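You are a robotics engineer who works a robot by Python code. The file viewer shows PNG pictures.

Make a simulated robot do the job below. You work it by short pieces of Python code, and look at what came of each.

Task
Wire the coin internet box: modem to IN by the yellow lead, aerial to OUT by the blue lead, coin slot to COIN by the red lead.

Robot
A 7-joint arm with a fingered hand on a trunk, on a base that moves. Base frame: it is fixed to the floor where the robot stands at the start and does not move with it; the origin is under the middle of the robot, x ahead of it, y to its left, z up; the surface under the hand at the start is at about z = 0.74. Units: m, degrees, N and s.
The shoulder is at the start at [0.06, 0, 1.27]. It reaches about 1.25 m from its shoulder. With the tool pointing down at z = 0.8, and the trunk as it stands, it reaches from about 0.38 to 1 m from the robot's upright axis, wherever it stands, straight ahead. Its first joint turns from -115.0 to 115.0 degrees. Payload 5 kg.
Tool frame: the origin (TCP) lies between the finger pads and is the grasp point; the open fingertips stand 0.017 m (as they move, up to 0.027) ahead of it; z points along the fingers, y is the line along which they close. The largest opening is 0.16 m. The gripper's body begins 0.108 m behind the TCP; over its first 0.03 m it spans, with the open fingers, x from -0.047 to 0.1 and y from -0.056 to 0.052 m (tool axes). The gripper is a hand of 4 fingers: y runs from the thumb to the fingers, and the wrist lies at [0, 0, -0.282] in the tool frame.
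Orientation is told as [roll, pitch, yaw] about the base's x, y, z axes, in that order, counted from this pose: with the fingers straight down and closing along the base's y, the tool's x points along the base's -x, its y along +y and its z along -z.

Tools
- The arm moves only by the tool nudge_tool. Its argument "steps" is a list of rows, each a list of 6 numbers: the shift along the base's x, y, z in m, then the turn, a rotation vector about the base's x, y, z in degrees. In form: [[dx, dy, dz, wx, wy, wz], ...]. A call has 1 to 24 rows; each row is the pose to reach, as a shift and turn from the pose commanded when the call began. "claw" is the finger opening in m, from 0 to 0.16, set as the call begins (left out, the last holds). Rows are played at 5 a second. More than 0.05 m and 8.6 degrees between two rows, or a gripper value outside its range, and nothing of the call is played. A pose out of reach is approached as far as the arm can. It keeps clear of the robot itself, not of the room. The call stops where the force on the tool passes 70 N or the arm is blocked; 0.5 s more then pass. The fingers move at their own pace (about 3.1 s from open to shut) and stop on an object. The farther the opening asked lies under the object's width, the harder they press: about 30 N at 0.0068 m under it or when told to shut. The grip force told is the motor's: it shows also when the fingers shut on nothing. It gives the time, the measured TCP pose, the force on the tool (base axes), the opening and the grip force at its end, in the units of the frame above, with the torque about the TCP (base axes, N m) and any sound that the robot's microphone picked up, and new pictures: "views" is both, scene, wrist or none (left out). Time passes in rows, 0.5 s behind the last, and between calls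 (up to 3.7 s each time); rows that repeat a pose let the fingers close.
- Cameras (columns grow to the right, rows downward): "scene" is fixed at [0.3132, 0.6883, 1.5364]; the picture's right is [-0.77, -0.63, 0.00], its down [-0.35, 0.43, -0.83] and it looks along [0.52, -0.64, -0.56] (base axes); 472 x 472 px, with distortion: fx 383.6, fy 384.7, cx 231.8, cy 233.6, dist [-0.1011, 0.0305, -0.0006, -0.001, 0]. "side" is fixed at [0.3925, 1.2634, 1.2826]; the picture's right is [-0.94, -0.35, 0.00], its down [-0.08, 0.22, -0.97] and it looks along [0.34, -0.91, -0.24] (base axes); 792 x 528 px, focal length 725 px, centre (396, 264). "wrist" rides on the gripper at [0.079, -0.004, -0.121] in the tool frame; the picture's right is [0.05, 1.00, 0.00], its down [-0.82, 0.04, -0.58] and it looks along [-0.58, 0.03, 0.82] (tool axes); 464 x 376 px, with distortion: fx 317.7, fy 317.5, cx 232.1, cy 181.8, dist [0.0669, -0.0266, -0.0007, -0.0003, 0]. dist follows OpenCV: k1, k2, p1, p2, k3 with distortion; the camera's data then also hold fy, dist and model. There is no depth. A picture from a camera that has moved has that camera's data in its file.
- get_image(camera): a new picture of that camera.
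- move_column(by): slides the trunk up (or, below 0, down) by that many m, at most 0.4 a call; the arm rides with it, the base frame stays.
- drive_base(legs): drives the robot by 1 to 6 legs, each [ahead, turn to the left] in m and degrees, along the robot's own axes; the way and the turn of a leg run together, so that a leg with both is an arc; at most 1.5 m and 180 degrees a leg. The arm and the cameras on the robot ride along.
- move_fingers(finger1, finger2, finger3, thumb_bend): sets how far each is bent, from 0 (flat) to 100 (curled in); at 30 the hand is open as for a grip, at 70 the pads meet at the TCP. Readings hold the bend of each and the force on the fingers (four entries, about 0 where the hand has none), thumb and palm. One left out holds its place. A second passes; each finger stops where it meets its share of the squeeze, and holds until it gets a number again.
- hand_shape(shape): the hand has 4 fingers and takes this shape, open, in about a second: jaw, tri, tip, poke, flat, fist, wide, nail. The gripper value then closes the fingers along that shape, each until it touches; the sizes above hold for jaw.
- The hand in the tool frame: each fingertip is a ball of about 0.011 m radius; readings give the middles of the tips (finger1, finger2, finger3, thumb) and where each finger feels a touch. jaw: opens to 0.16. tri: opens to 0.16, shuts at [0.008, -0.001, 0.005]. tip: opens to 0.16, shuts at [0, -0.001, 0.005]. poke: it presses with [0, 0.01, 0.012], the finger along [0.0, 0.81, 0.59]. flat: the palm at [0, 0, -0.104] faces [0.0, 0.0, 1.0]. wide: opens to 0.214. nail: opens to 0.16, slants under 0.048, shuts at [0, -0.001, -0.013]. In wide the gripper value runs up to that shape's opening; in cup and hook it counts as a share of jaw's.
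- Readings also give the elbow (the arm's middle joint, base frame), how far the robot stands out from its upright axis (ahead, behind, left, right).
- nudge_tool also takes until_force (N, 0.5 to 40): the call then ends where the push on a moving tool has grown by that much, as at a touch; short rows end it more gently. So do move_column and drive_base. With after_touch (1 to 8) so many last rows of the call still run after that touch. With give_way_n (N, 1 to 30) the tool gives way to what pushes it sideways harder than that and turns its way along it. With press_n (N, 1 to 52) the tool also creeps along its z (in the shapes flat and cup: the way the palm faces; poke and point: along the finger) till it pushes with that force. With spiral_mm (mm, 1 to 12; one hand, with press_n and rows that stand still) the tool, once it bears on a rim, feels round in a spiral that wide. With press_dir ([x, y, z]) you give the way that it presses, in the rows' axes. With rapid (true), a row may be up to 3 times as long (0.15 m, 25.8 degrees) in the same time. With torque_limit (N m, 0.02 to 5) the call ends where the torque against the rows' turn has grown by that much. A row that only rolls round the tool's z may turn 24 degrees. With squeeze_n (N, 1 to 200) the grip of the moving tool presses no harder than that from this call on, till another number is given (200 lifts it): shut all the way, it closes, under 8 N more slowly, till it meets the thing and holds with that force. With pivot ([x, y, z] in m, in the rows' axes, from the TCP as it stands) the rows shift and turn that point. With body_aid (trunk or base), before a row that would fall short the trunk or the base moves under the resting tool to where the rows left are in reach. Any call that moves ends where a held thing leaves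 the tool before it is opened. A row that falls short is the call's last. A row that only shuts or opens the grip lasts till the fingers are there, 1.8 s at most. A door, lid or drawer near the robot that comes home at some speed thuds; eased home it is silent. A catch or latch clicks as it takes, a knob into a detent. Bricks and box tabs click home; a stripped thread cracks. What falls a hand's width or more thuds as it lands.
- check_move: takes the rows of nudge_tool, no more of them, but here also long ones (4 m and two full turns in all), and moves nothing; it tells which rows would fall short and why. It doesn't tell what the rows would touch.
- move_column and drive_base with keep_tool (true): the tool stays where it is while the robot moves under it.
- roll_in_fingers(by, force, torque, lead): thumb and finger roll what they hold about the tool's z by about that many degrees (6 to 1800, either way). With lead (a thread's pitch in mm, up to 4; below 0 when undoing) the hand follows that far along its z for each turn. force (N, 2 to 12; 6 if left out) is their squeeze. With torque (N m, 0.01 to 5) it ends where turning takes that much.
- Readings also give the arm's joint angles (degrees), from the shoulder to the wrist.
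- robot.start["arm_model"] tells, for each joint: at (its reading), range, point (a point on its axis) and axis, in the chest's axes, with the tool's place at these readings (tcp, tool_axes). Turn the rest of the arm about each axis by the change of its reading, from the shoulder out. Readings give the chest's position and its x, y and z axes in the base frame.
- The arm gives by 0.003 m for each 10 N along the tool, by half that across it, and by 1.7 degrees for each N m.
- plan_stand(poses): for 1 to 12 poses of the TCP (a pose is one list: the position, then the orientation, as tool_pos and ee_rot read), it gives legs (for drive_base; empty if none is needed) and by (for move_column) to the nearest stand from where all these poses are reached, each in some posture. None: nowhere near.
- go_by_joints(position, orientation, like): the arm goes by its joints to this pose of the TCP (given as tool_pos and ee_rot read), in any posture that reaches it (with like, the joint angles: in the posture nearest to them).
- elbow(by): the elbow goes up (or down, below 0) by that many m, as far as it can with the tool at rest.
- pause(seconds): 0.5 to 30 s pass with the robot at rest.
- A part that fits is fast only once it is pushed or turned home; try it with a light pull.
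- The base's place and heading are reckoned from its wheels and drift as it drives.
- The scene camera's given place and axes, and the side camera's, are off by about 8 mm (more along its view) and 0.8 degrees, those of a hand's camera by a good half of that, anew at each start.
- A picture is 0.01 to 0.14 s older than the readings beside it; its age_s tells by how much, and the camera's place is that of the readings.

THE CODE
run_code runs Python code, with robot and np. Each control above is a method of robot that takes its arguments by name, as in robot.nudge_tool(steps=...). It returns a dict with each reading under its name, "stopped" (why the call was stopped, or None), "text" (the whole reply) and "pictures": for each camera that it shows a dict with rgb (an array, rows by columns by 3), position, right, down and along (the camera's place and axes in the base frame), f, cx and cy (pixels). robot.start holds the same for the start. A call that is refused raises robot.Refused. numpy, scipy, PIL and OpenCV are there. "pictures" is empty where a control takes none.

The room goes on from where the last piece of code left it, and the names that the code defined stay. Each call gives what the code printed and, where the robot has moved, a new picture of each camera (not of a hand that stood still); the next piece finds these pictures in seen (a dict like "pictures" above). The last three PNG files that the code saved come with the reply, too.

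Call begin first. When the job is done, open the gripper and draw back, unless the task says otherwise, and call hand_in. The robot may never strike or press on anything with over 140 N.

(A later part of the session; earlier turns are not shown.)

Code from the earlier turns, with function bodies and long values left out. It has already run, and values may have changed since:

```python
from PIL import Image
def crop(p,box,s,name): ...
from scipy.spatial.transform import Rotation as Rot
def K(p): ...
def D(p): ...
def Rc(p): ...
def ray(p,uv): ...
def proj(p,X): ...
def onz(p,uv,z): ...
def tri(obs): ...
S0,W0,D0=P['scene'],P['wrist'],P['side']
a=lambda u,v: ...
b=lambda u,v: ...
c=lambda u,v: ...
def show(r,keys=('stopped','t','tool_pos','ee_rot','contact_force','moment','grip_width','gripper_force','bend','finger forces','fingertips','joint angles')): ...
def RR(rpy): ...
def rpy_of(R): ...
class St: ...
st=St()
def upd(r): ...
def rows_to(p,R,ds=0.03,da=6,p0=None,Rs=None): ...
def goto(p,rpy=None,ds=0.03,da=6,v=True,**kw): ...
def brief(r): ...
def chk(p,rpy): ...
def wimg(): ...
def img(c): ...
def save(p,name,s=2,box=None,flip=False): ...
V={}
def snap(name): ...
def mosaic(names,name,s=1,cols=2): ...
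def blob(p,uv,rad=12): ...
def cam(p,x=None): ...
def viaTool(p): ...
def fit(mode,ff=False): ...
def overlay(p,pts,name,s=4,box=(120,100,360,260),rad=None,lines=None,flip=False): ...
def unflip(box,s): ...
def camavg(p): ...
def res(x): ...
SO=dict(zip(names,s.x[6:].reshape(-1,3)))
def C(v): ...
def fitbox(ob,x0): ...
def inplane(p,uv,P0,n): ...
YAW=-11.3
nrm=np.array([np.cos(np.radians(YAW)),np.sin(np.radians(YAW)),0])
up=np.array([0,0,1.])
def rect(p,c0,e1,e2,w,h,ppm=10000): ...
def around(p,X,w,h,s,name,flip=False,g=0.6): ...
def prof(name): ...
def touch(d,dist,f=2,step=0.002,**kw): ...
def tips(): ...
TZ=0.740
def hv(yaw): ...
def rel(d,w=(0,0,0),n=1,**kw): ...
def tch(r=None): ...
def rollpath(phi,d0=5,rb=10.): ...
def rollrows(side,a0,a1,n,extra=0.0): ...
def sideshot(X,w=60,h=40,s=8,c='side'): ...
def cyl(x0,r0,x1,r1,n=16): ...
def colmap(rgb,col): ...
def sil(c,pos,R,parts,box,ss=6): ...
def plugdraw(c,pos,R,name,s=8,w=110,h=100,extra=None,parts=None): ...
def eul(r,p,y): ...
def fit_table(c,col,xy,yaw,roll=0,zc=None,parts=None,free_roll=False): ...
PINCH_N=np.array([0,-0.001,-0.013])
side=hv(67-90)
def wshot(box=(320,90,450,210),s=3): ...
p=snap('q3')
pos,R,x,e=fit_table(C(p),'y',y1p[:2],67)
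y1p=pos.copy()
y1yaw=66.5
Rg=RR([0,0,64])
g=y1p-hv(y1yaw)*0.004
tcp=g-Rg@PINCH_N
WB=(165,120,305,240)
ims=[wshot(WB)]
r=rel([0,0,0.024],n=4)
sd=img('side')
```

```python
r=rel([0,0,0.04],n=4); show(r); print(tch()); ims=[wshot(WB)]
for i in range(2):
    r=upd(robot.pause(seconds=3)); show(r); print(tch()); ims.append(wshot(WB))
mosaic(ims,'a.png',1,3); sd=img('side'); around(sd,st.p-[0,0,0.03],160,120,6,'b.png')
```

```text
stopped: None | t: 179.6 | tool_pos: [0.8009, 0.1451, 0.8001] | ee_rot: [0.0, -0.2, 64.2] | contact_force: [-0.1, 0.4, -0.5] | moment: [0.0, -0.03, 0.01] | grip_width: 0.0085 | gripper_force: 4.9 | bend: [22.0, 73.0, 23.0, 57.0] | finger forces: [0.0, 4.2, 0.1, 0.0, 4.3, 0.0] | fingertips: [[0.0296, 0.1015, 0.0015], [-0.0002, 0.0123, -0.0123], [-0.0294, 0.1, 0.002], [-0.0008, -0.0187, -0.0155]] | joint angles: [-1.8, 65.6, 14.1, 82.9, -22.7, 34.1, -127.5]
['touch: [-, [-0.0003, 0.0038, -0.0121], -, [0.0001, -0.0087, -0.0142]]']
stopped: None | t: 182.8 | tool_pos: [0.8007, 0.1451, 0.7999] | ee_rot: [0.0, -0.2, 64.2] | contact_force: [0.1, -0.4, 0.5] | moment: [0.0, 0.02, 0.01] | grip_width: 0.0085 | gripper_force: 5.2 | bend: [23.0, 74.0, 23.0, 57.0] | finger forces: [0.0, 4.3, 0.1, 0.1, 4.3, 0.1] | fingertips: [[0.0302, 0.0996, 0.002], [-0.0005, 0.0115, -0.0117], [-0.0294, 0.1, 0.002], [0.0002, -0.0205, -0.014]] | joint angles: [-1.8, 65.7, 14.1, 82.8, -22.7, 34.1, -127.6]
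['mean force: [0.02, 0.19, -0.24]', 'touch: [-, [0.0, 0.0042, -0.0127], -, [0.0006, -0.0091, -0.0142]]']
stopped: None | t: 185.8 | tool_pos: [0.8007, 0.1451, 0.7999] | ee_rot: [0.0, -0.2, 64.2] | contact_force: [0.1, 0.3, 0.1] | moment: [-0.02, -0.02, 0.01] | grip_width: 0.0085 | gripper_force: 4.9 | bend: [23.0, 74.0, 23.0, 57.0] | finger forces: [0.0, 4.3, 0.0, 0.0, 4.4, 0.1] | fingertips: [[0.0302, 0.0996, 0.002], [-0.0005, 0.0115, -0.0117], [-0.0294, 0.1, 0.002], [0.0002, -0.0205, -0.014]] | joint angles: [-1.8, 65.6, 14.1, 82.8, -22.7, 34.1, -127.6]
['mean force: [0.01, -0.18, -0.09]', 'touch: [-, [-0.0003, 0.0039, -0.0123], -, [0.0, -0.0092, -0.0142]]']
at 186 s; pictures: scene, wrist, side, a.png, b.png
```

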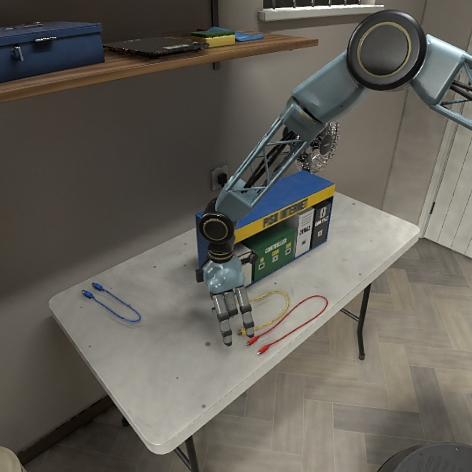

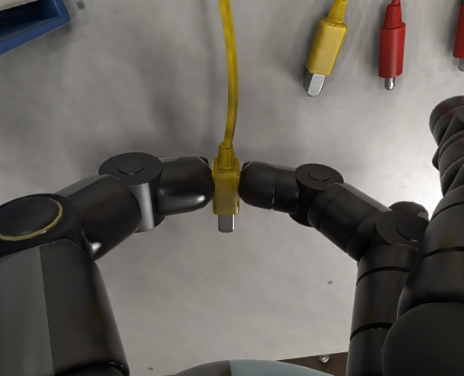

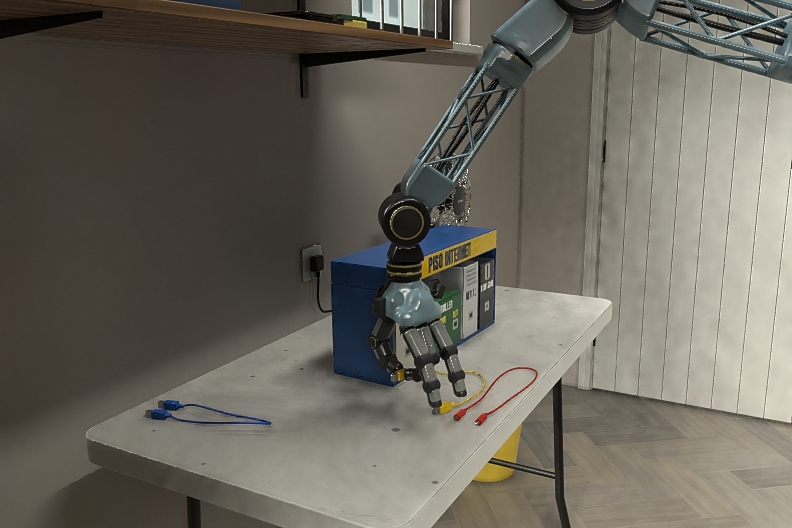

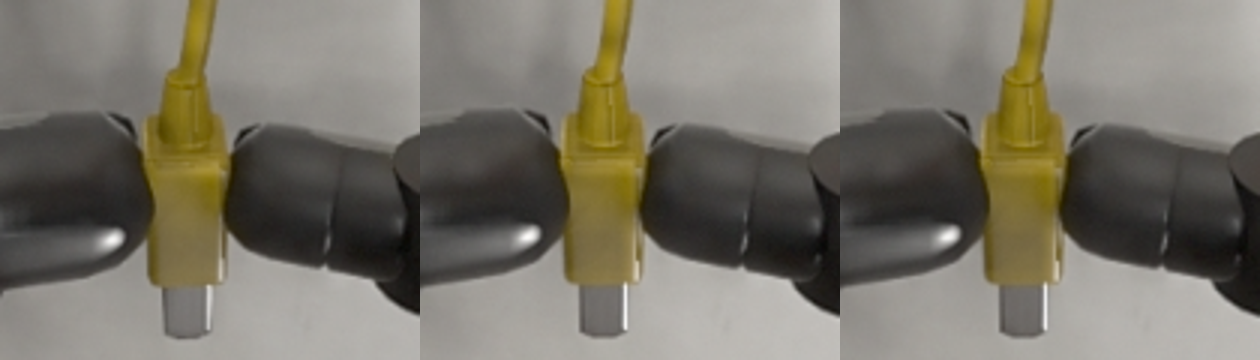

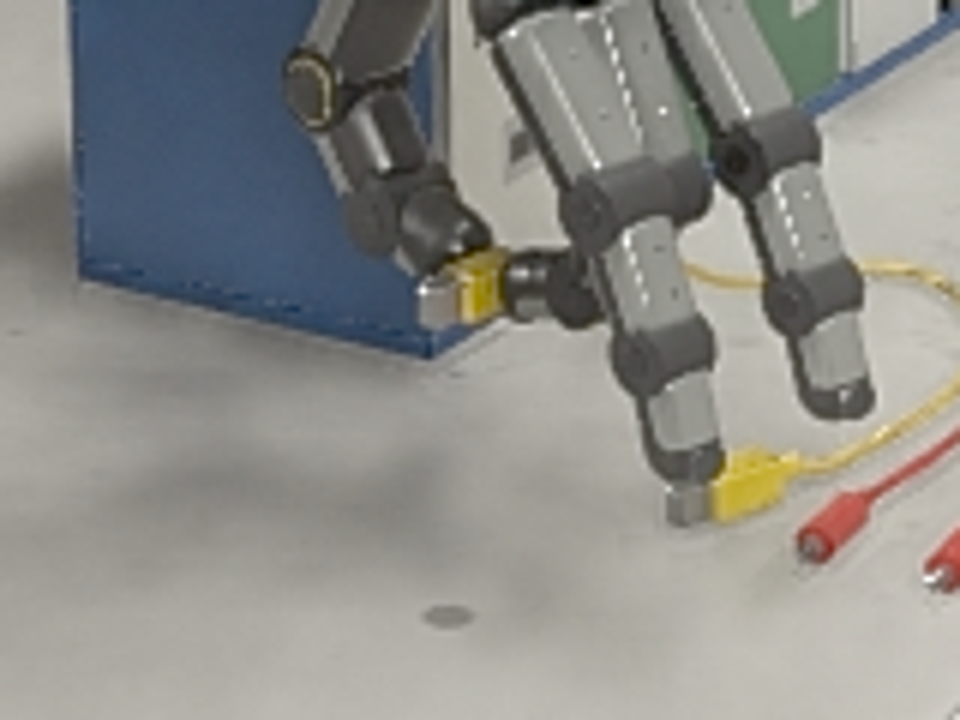

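```python
r=rel([0,0,-0.04],n=4); ims=[wshot(WB)]
r=upd(robot.move_fingers(finger1=0,finger3=0)); show(r); print(tch()); ims.append(wshot(WB))
r=upd(robot.pause(seconds=1)); show(r); print(tch())
r=upd(robot.nudge_tool(steps=[[0]*6]*4,squeeze_n=12)); show(r); print(tch()); ims.append(wshot(WB))
mosaic(ims,'a.png',1,3)
```

```text
stopped: None | t: 188.0 | tool_pos: [0.8013, 0.146, 0.7602] | ee_rot: [0.0, -0.3, 64.4] | contact_force: [0.4, 0.8, -0.8] | moment: [0.05, -0.05, 0.0] | grip_width: 0.1173 | gripper_force: 4.7 | bend: [15.0, 73.0, 15.0, 58.0] | finger forces: [0.0, 4.7, 0.1, 0.0, 4.9, 0.0] | fingertips: [[0.03, 0.1091, -0.0033], [0.0002, 0.0131, -0.0116], [-0.0297, 0.1092, -0.0031], [-0.0005, -0.0182, -0.0141]] | joint angles: [-2.3, 69.4, 13.5, 80.7, -23.5, 32.5, -127.2]
['mean force: [0.15, 0.08, -0.52]', 'touch: [-, [0.0003, 0.0039, -0.0113], -, [0.0003, -0.0095, -0.0146]]']
stopped: None | t: 189.0 | tool_pos: [0.8013, 0.146, 0.7602] | ee_rot: [0.0, -0.3, 64.4] | contact_force: [-0.3, 0.3, 0.2] | moment: [0.01, 0.01, -0.02] | grip_width: 0.1189 | gripper_force: 5.1 | bend: [14.0, 73.0, 14.0, 58.0] | finger forces: [0.1, 4.7, 0.0, 0.0, 4.9, 0.0] | fingertips: [[0.0303, 0.1106, -0.003], [0.0002, 0.0131, -0.0116], [-0.0294, 0.1097, -0.0049], [-0.0005, -0.0182, -0.0141]] | joint angles: [-2.3, 69.4, 13.5, 80.7, -23.5, 32.5, -127.2]
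['mean force: [-0.06, -0.15, -0.12]', 'touch: [-, [0.0002, 0.0039, -0.0122], -, [-0.0006, -0.0084, -0.014]]']
stopped: None | t: 189.9 | tool_pos: [0.8013, 0.146, 0.7602] | ee_rot: [0.0, -0.3, 64.4] | contact_force: [-0.1, -0.2, 0.0] | moment: [-0.01, -0.02, -0.03] | grip_width: 0.1313 | gripper_force: 4.9 | bend: [2.0, 73.0, 3.0, 58.0] | finger forces: [0.0, 4.7, 0.1, 0.0, 4.6, 0.0] | fingertips: [[0.0295, 0.1242, -0.0143], [0.0002, 0.0131, -0.0116], [-0.0303, 0.1227, -0.013], [-0.0005, -0.0182, -0.0141]] | joint angles: [-2.2, 69.4, 13.5, 80.7, -23.5, 32.5, -127.2]
['mean force: [-0.21, -0.04, -0.1]', 'touch: [-, [-0.0001, 0.0037, -0.0112], -, [0.0004, -0.0093, -0.0144]]']
at 190 s; pictures: scene, wrist, side, a.png
```

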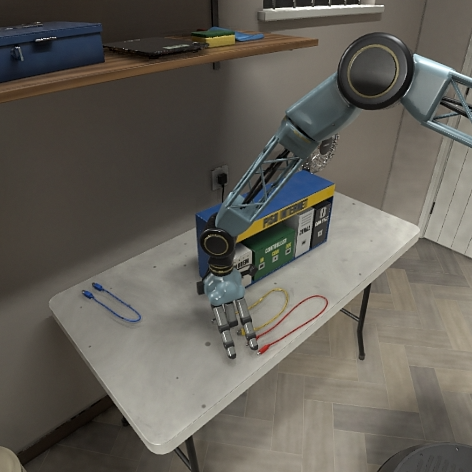

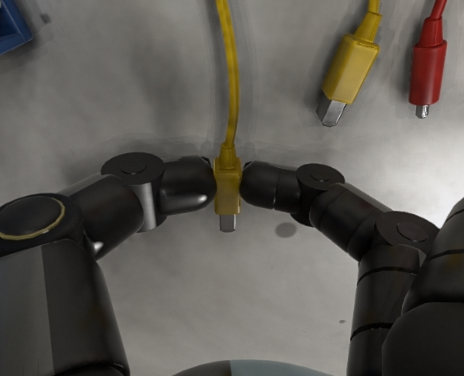

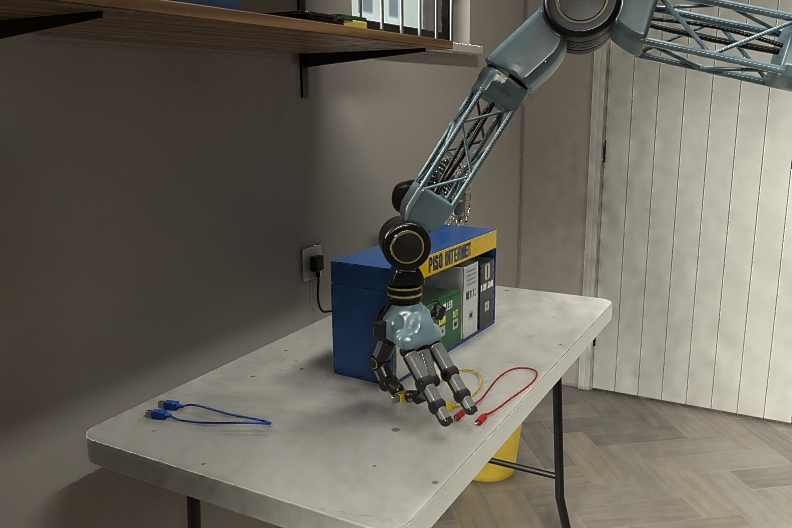

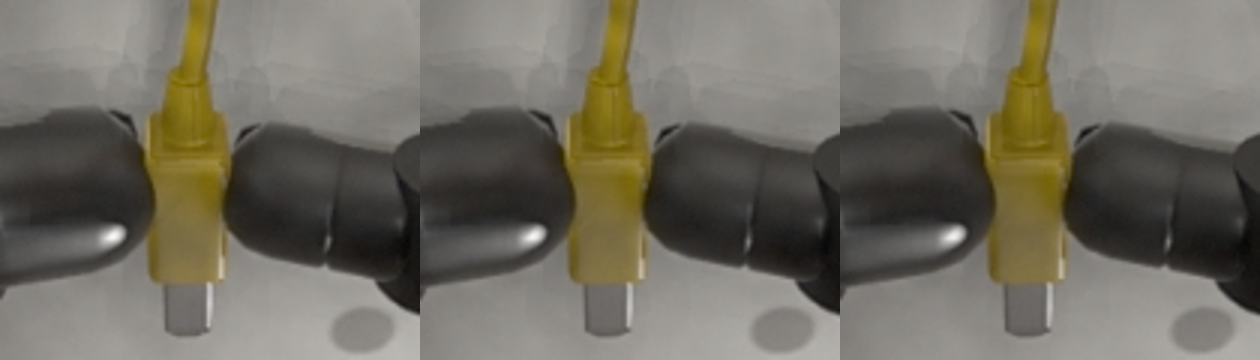

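```python
ims=[]
for sq in (12,20):
    r=upd(robot.nudge_tool(steps=[[0]*6]*8,claw=0,squeeze_n=sq)); show(r); print(r['shape'],tch()); ims.append(wshot(WB))
r=upd(robot.pause(seconds=4)); show(r); print(tch()); ims.append(wshot(WB))
mosaic(ims,'a.png',1,3)
```

```text
stopped: None | t: 191.7 | tool_pos: [0.8013, 0.146, 0.7602] | ee_rot: [0.0, -0.3, 64.4] | contact_force: [0.1, 0.4, -0.1] | moment: [0.0, -0.02, 0.0] | grip_width: 0.0072 | gripper_force: 12.1 | bend: [22.0, 74.0, 25.0, 58.0] | finger forces: [0.0, 10.6, 0.1, 0.0, 10.6, 0.0] | fingertips: [[0.0293, 0.1002, 0.0021], [0.0002, 0.0131, -0.0116], [-0.0303, 0.0966, 0.0037], [-0.0003, -0.0186, -0.0144]] | joint angles: [-2.3, 69.4, 13.5, 80.7, -23.5, 32.5, -127.2]
nail ['mean force: [0.04, -0.04, -0.19]', 'touch: [-, [0.0005, 0.0045, -0.0118], -, [0.0001, -0.0077, -0.014]]']
stopped: None | t: 193.4 | tool_pos: [0.8012, 0.146, 0.7603] | ee_rot: [0.1, -0.3, 64.4] | contact_force: [-0.6, 0.0, 0.4] | moment: [0.01, 0.05, -0.01] | grip_width: 0.0063 | gripper_force: 20.1 | bend: [26.0, 74.0, 27.0, 58.0] | finger forces: [0.4, 18.1, 0.0, 0.0, 18.0, 0.1] | fingertips: [[0.0297, 0.0959, 0.0038], [-0.0002, 0.011, -0.0117], [-0.0299, 0.0952, 0.0046], [-0.0003, -0.0186, -0.0144]] | joint angles: [-2.2, 69.4, 13.5, 80.7, -23.5, 32.6, -127.2]
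nail ['mean force: [-0.33, -0.11, 0.25]', 'touch: [[0.0363, 0.0905, 0.0109], [0.0009, 0.0052, -0.0116], -, [0.0001, -0.0079, -0.0137]]']
stopped: None | t: 197.4 | tool_pos: [0.8012, 0.146, 0.7604] | ee_rot: [0.1, -0.3, 64.4] | contact_force: [-0.2, -0.1, -0.6] | moment: [0.02, 0.03, 0.0] | grip_width: 0.0063 | gripper_force: 19.8 | bend: [26.0, 74.0, 27.0, 58.0] | finger forces: [0.4, 18.2, 0.0, 0.1, 18.3, 0.0] | fingertips: [[0.0297, 0.0959, 0.0038], [-0.0002, 0.011, -0.0117], [-0.0299, 0.0952, 0.0046], [-0.0003, -0.0186, -0.0144]] | joint angles: [-2.2, 69.4, 13.5, 80.7, -23.5, 32.6, -127.2]
['mean force: [0.01, -0.01, 0.24]', 'touch: [[0.0365, 0.0898, 0.0102], [0.0004, 0.0037, -0.0123], -, [0.0011, -0.0083, -0.0136]]']
at 197 s; pictures: scene, wrist, side, a.png
```

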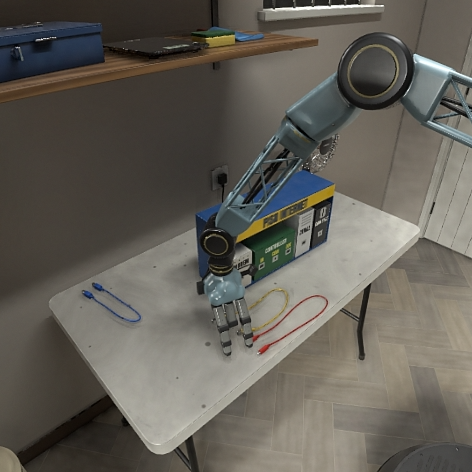

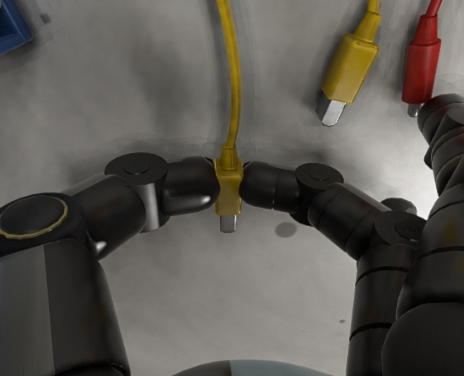

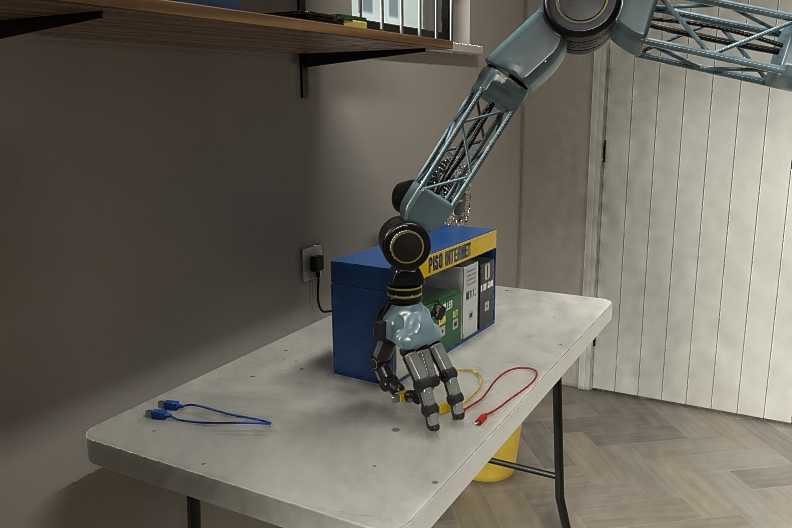

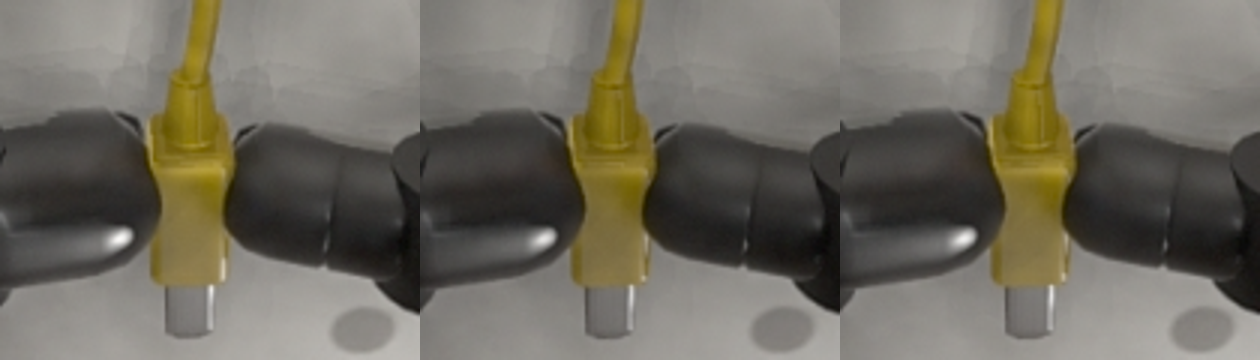

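```python
r=upd(robot.nudge_tool(steps=[[0,0,0.01,0,0,0],[0,0,0.02,0,0,0]],claw=0,squeeze_n=10))
E=[onz(C('p2'),(429,100),TZ),onz(C('p2'),(429,190),TZ),onz(C('p2'),(430,10),TZ),onz(C('q2'),(75,125),TZ),onz(C('q2'),(190,330),TZ),onz(C('q2'),(10,5),TZ)]
W0['tp']=np.array(robot.start['tool_pos']); W0['tR']=RR(robot.start['ee_rot'])
E+=[onz(C(W0),uv,TZ) for uv in [(240,2),(350,26),(460,51)]]
E=np.array(E); print(E); ef=np.polyfit(E[:,1],E[:,0],1); print(ef,np.degrees(np.arctan(ef[0])),E[:,0]-np.polyval(ef,E[:,1]))
def handR(head,th,roll=0,tau=0,pitch=0):
    a=hv(head); t=np.radians(th)
    z=np.sin(t)*a-np.cos(t)*up; x=np.cos(t)*a+np.sin(t)*up; y=np.cross(z,x)
    R=np.c_[x,y,z]@Rot.from_euler('x',tau,degrees=True).as_matrix()
    R=Rot.from_rotvec(a*np.radians(roll)).as_matrix()@R
    return Rot.from_rotvec(np.cross(up,a)*np.radians(pitch)).as_matrix()@R
Ra=handR(-92,68,0,6); Rb=handR(YAW,68,-90,6); Rc_=handR(YAW,68,0,6)
print(Rb, rpy_of(Ra),rpy_of(Rb))
for nm,p_,R_ in [('edge',[0.61,-0.40,0.755],Ra),('modem',SO['modem']-nrm*0.02+[0,0,0.016],Rb),('in',SO['in']-nrm*0.02,Rc_)]:
    print(nm,robot.plan_stand(poses=[list(p_)+list(rpy_of(R_))])['text'])
save(W0,'a.png',2); save(V['q2'],'b.png',2)
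```

```text
[[ 0.6308  0.1221  0.74  ]
 [ 0.6431  0.2095  0.74  ]
 [ 0.6231  0.0675  0.74  ]
 [ 0.6388  0.2178  0.74  ]
 [ 0.609  -0.0159  0.74  ]
 [ 0.6488  0.2801  0.74  ]
 [ 0.5691 -0.2804  0.74  ]
 [ 0.592  -0.1133  0.74  ]
 [ 0.6201  0.0671  0.74  ]]
[0.1452 0.6105] 8.259708925126736 [ 0.0026  0.0023  0.0028 -0.0033  0.0009 -0.0023 -0.0007 -0.0021 -0.0001]
[[ 0.549   0.0874  0.8312]
 [ 0.8358 -0.0574 -0.546 ]
 [ 0.      0.9945 -0.1045]] [-6. 68. 88.] [  84.     0.  -123.3]
edge legs: []
by: 0.0
modem legs: []
by: 0.0
in legs: []
by: 0.0
at 198 s; pictures: scene, wrist, side, a.png, b.png
```

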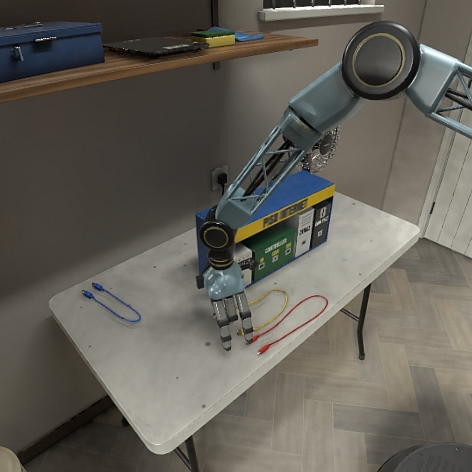

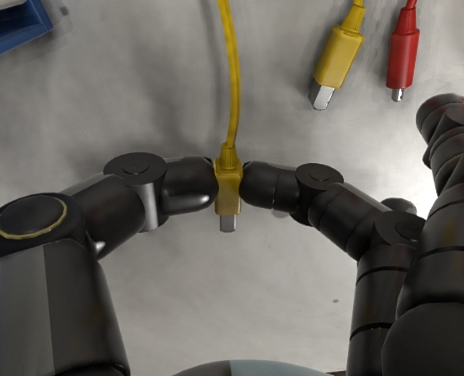

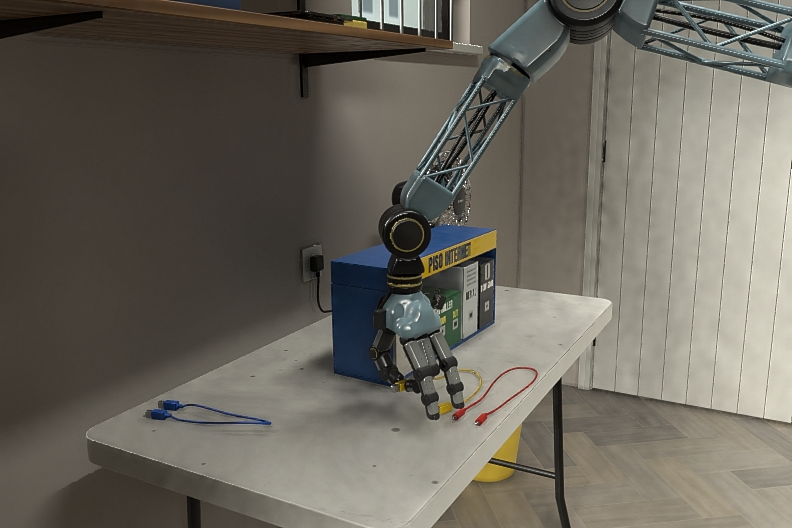

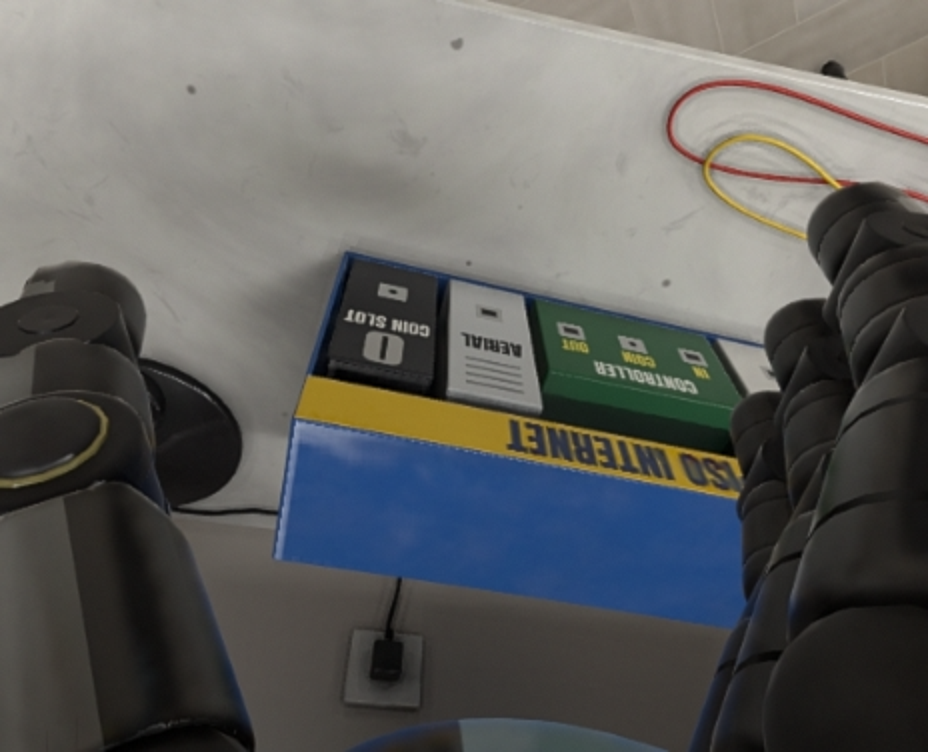

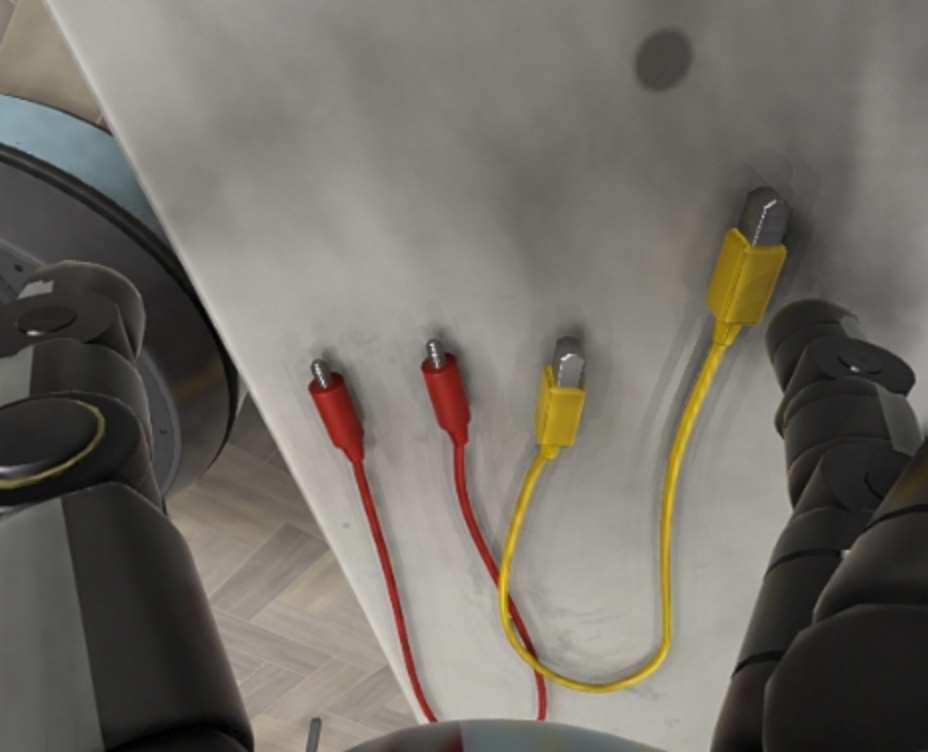

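```python
def views(X=None,name='a.png',w=240,h=150):
    X=np.array([0.70,-0.05,0.76]) if X is None else X
    a_=sideshot(X,w,h,4,'side'); b_=sideshot(X,int(w*2/3),int(h*0.8),6,'scene')
    Wd=max(a_.shape[1],b_.shape[1]); pad=lambda q:np.pad(q,((0,0),(0,Wd-q.shape[1]),(0,0)))
    Image.fromarray(np.vstack([pad(a_),pad(b_)])).save(name)
goto([0.78,0.13,0.85],[0,0,50],ds=0.02,da=4,v=False)
goto([0.74,0.04,0.87],[0,0,5],ds=0.02,da=4)
views()
```

```text
stopped: None | t: 202.8 | tool_pos: [0.7391, 0.038, 0.8706] | ee_rot: [-0.3, -0.1, 5.1] | contact_force: [0.7, 0.0, 0.4] | grip_width: 0.0069 | gripper_force: 10.3 | joint angles: [-2.0, 53.2, 1.8, 98.8, -3.5, 28.0, -88.9] | elbow: [0.4859, 0.0171, 1.5366]
at 203 s; pictures: scene, wrist, side, a.png
```

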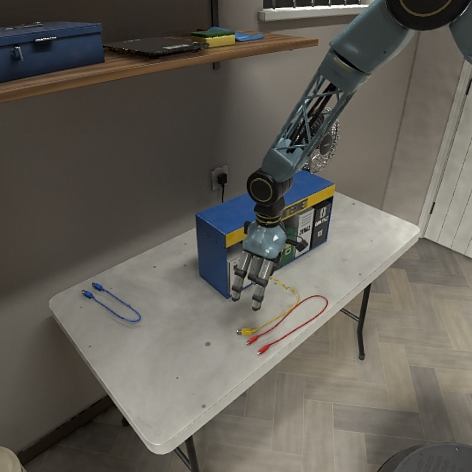

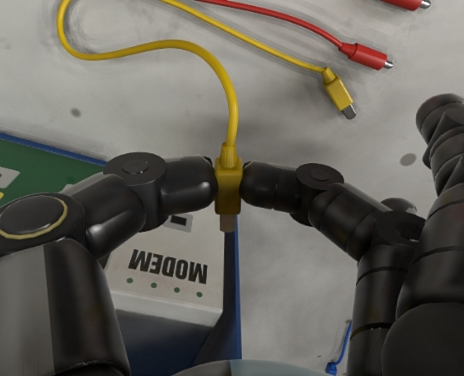

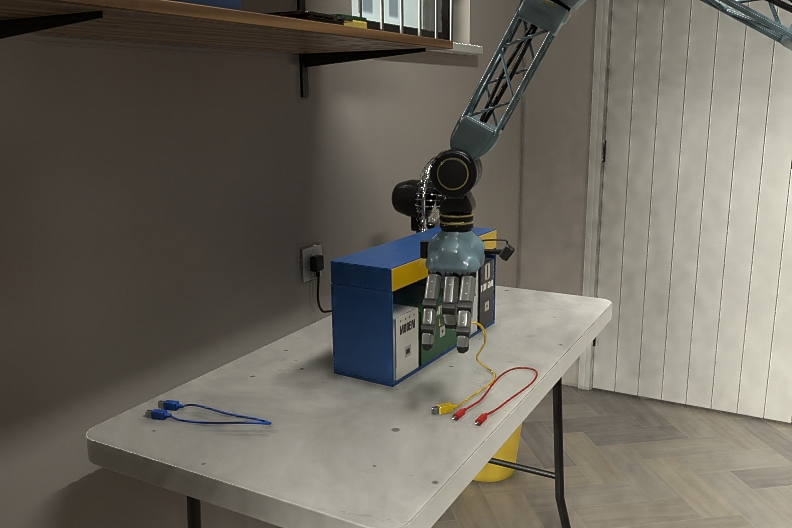

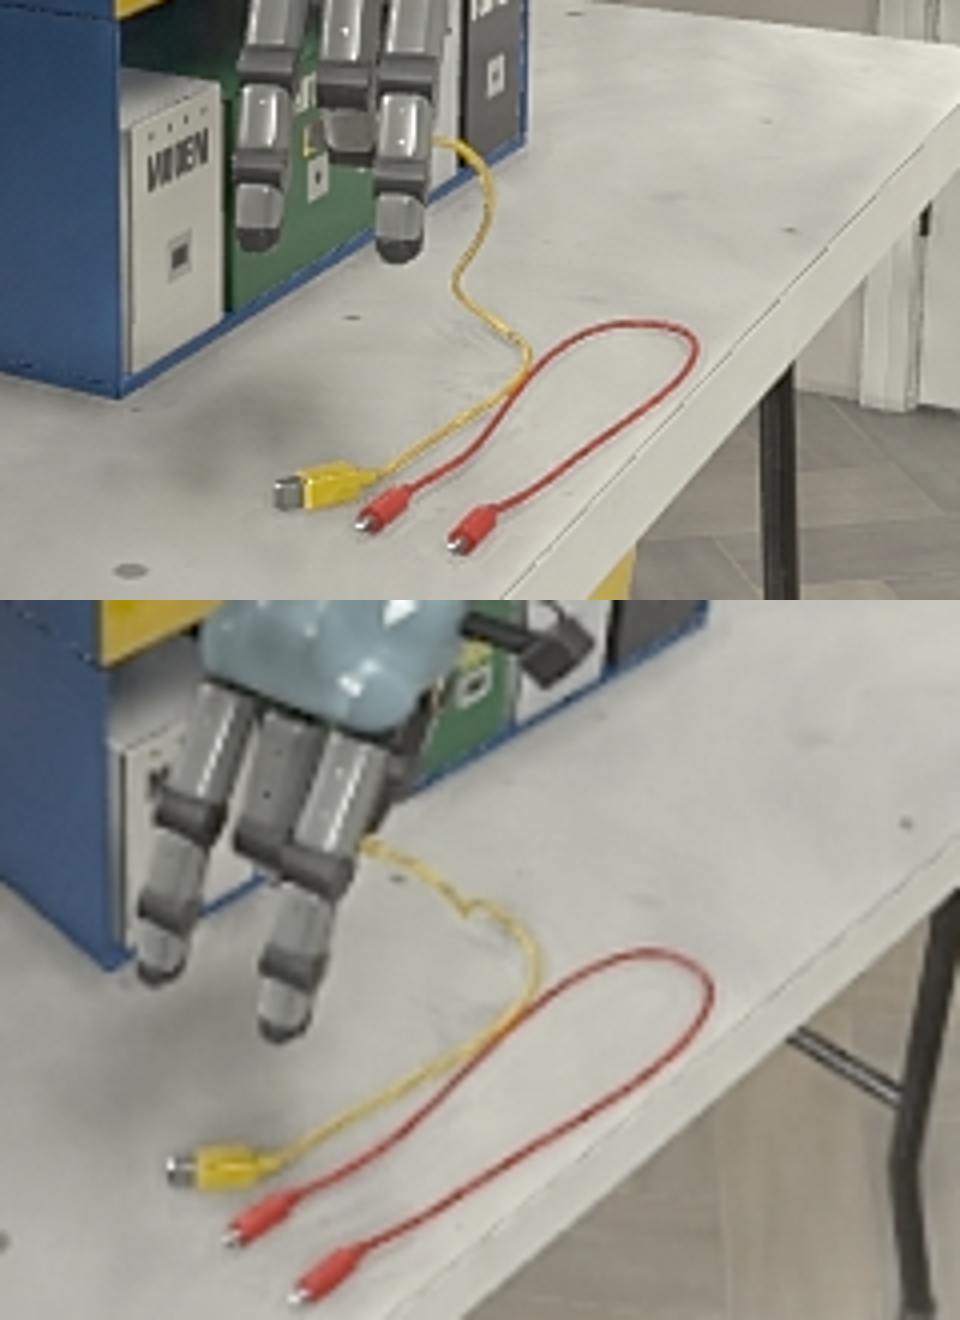

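```python
goto([0.67,-0.12,0.88],[0,0,-45],ds=0.02,da=4,v=False)
goto([0.62,-0.27,0.83],[0,0,-88],ds=0.02,da=4)
views(np.array([0.68,-0.12,0.76]))
```

```text
stopped: None | t: 208.9 | tool_pos: [0.6183, -0.2707, 0.8294] | ee_rot: [0.1, 0.2, -87.7] | contact_force: [0.0, -0.4, 0.0] | grip_width: 0.0061 | gripper_force: 9.6 | joint angles: [16.6, 54.8, -11.8, 106.9, 28.3, 21.2, -52.2] | elbow: [0.4738, -0.1329, 1.5259]
at 209 s; pictures: scene, wrist, side, a.png
```

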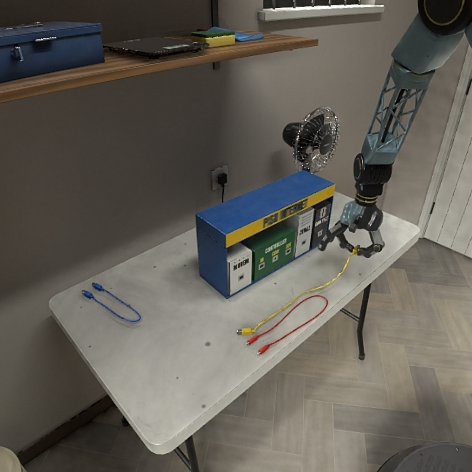

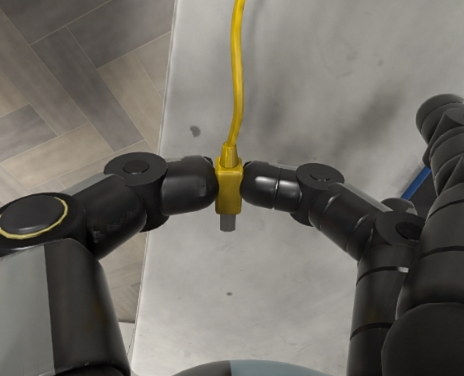

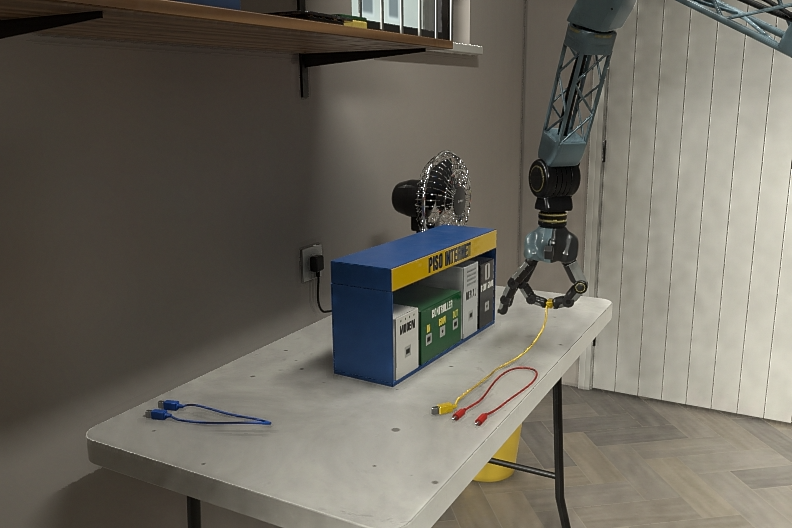

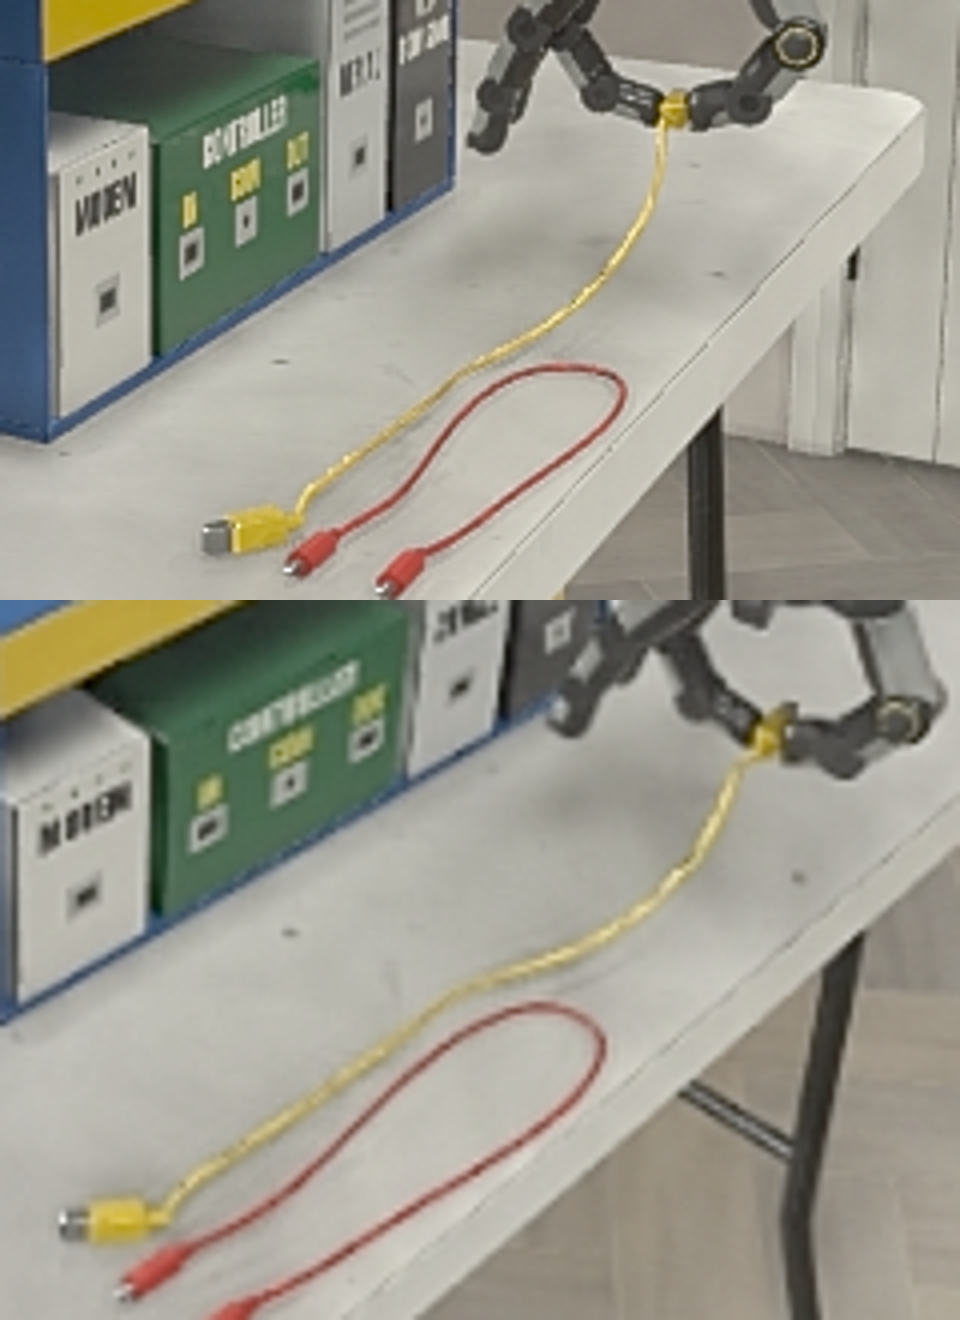

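```python
def flat13():
    upd(robot.move_fingers(finger1=0,finger3=0))
    for i in range(4):
        if max(st.r['bend'][0],st.r['bend'][2])<5: break
        upd(robot.pause(seconds=1))
flat13(); show(st.r)
goto([0.612,-0.285,0.752],[0,0,-90],ds=0.015)
r=touch([0,0,-1],0.018,2,0.001); show(r); print(tch())
r=upd(robot.nudge_tool(steps=[[0,0,0.0005,0,0,0]]*5,claw=0.03)); show(r)
rel([0,0,0.035],n=4); p=snap('q4')
pos,R,x,e=fit_table(C(p),'y',[0.61,-0.289],-90); print(pos,x,e); plugdraw(C(p),pos,R,'a.png')
```

```text
stopped: None | t: 213.9 | tool_pos: [0.6182, -0.2707, 0.8293] | ee_rot: [0.1, 0.2, -87.7] | contact_force: [0.7, -0.3, -0.5] | moment: [-0.02, -0.04, 0.0] | grip_width: 0.1189 | gripper_force: 10.2 | bend: [13.0, 73.0, 13.0, 58.0] | finger forces: [0.0, 10.1, 0.0, 0.0, 10.2, 0.0] | fingertips: [[0.0292, 0.1117, -0.0061], [0.0001, 0.013, -0.0116], [-0.0297, 0.1119, -0.0051], [0.0001, -0.018, -0.0127]] | joint angles: [16.5, 54.8, -11.8, 106.9, 28.2, 21.2, -52.3]
stopped: None | t: 215.6 | tool_pos: [0.614, -0.286, 0.7512] | ee_rot: [-0.2, -0.5, -90.2] | contact_force: [-0.7, 0.1, -0.3] | grip_width: 0.119 | gripper_force: 10.1 | joint angles: [19.4, 62.8, -9.5, 102.9, 29.1, 16.6, -51.7] | elbow: [0.4939, -0.1603, 1.4627]
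stopped: stopped in row 12: the force on the tool changed by as much as was asked; the commanded pose now lies on the row's line, as far along as the tool got | t: 218.5 | tool_pos: [0.6127, -0.2851, 0.7437] | ee_rot: [-0.1, -0.2, -90.2] | contact_force: [-0.8, -0.6, 0.2] | moment: [-0.02, -0.01, 0.0] | grip_width: 0.1262 | gripper_force: 10.2 | bend: [6.0, 73.0, 6.0, 58.0] | finger forces: [0.0, 10.0, 0.0, 0.1, 10.2, 0.0] | fingertips: [[0.0303, 0.1197, -0.0113], [0.0001, 0.013, -0.0116], [-0.0298, 0.1201, -0.0109], [0.0001, -0.018, -0.0127]] | joint angles: [20.0, 63.7, -9.0, 102.3, 29.0, 16.5, -51.8]
['touch: [-, [0.0002, 0.005, -0.0118], -, [0.0001, -0.0081, -0.0131]]', "stopped in row 12: the force on the tool changed by as much as was asked; the commanded pose now lies on the row's line, as far along as the tool got"]
stopped: None | t: 220.9 | tool_pos: [0.6127, -0.2853, 0.7438] | ee_rot: [-0.2, -0.2, -90.2] | contact_force: [0.0, -0.7, 0.1] | moment: [-0.02, 0.0, -0.02] | grip_width: 0.0299 | gripper_force: 0.0 | bend: [2.0, 68.0, 2.0, 52.0] | finger forces: [0.1, 0.0, 0.0, 0.1, 0.1, 0.0] | fingertips: [[0.0301, 0.124, -0.0152], [-0.0005, 0.0242, -0.0116], [-0.0293, 0.1241, -0.0152], [-0.0005, -0.0278, -0.0139]] | joint angles: [19.8, 63.7, -9.1, 102.3, 29.0, 16.6, -51.8]
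[ 0.6051 -0.2831  0.747 ] [ 605.0755 -283.1437  -64.678 ] 201.85775756835938
at 223 s; pictures: scene, wrist, side, a.png
```

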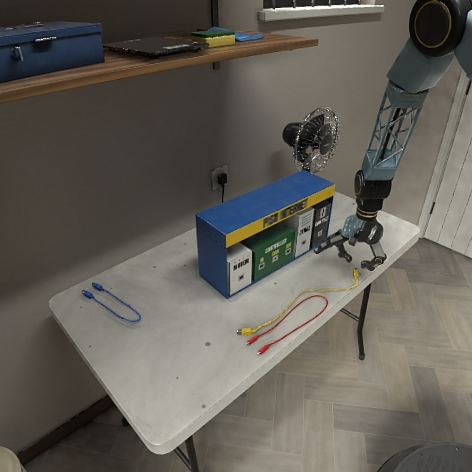

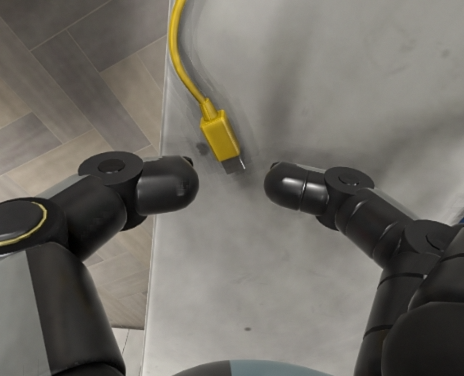

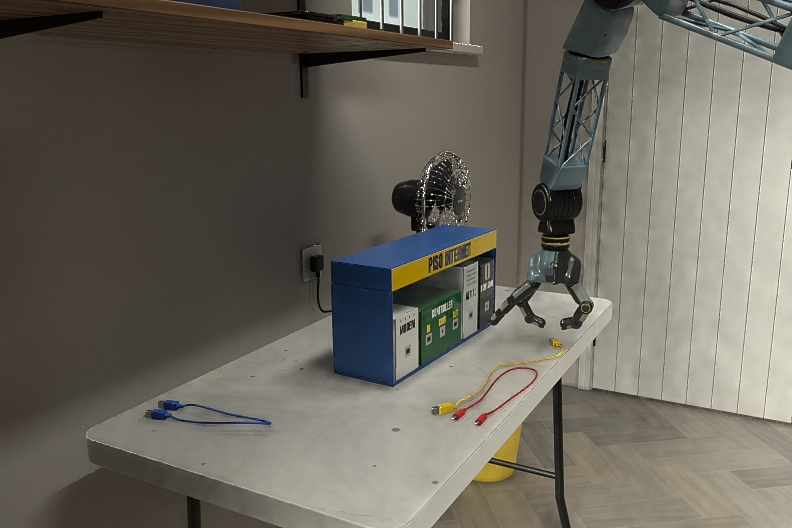

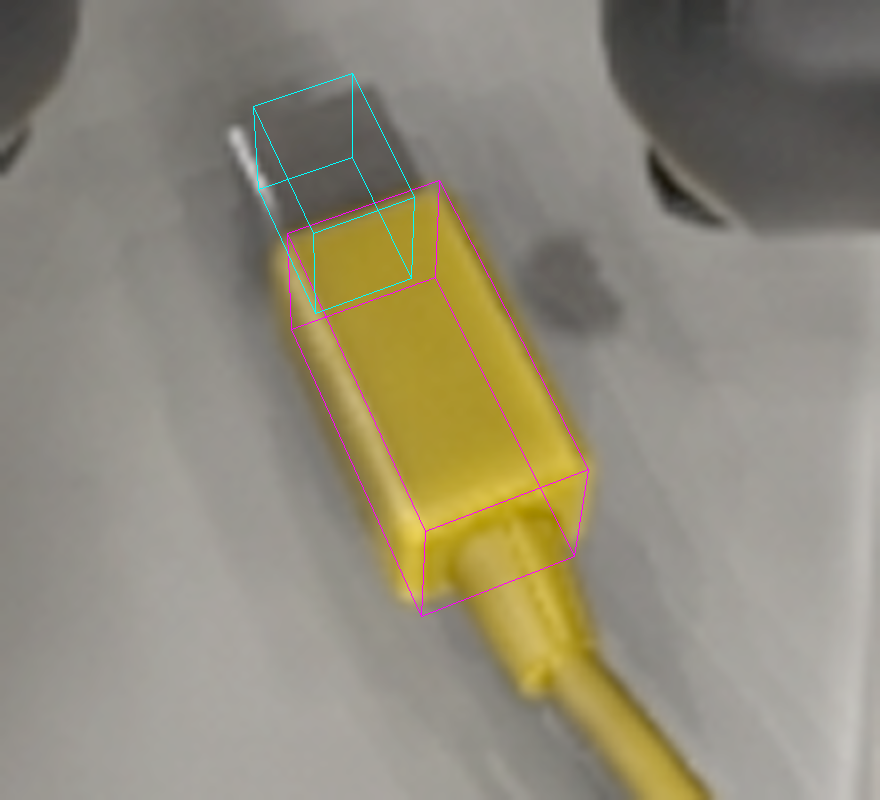

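```python
pos,R,x,e=fit_table(C('q4'),'y',[0.605,-0.283],-65,roll=90); print(pos,x,e); plugdraw(C('q4'),pos,R,'a.png')
y1p=pos.copy(); y1yaw=x[2]
goto([0.57,-0.27,0.90],v=False)
upd(robot.hand_shape(shape='tip')); upd(robot.nudge_tool(steps=[[0]*6],claw=0.032))
goto([0.56,-0.25,0.92],[0,0,-170])
goto([0.56,-0.25,0.92],[0,10,-245])
PINCH_T=np.array([0,-0.001,0.005])
Rg=handR(y1yaw,70,0,-3); print(rpy_of(Rg)); print(chk(y1p+[0,0,0.05],rpy_of(Rg)))
```

```text
[ 0.6052 -0.2841  0.746 ] [ 605.2475 -284.0544  -64.9886] 171.16604614257812
stopped: None | t: 231.5 | tool_pos: [0.5602, -0.251, 0.9182] | ee_rot: [-0.1, 0.1, -170.4] | contact_force: [0.1, 0.4, -0.1] | grip_width: 0.0326 | gripper_force: 0.1 | joint angles: [1.1, 46.3, -31.1, 118.9, 51.2, 28.9, 9.2] | elbow: [0.4465, -0.03, 1.5912]
stopped: None | t: 234.6 | tool_pos: [0.5612, -0.2521, 0.9204] | ee_rot: [0.4, 10.0, 115.3] | contact_force: [0.0, 0.6, 0.5] | grip_width: 0.0326 | gripper_force: 0.1 | joint angles: [-12.6, 50.3, -43.0, 123.9, 73.7, 25.0, 67.9] | elbow: [0.4593, 0.0596, 1.5683]
[  3.      70.     115.0114]
every row is in reach
fingertips at the last pose, as now bent (base frame): [[0.488, -0.326, 0.832], [0.583, -0.298, 0.795], [0.481, -0.308, 0.775], [0.633, -0.275, 0.795]]
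at 235 s; pictures: scene, wrist, side, a.png
```

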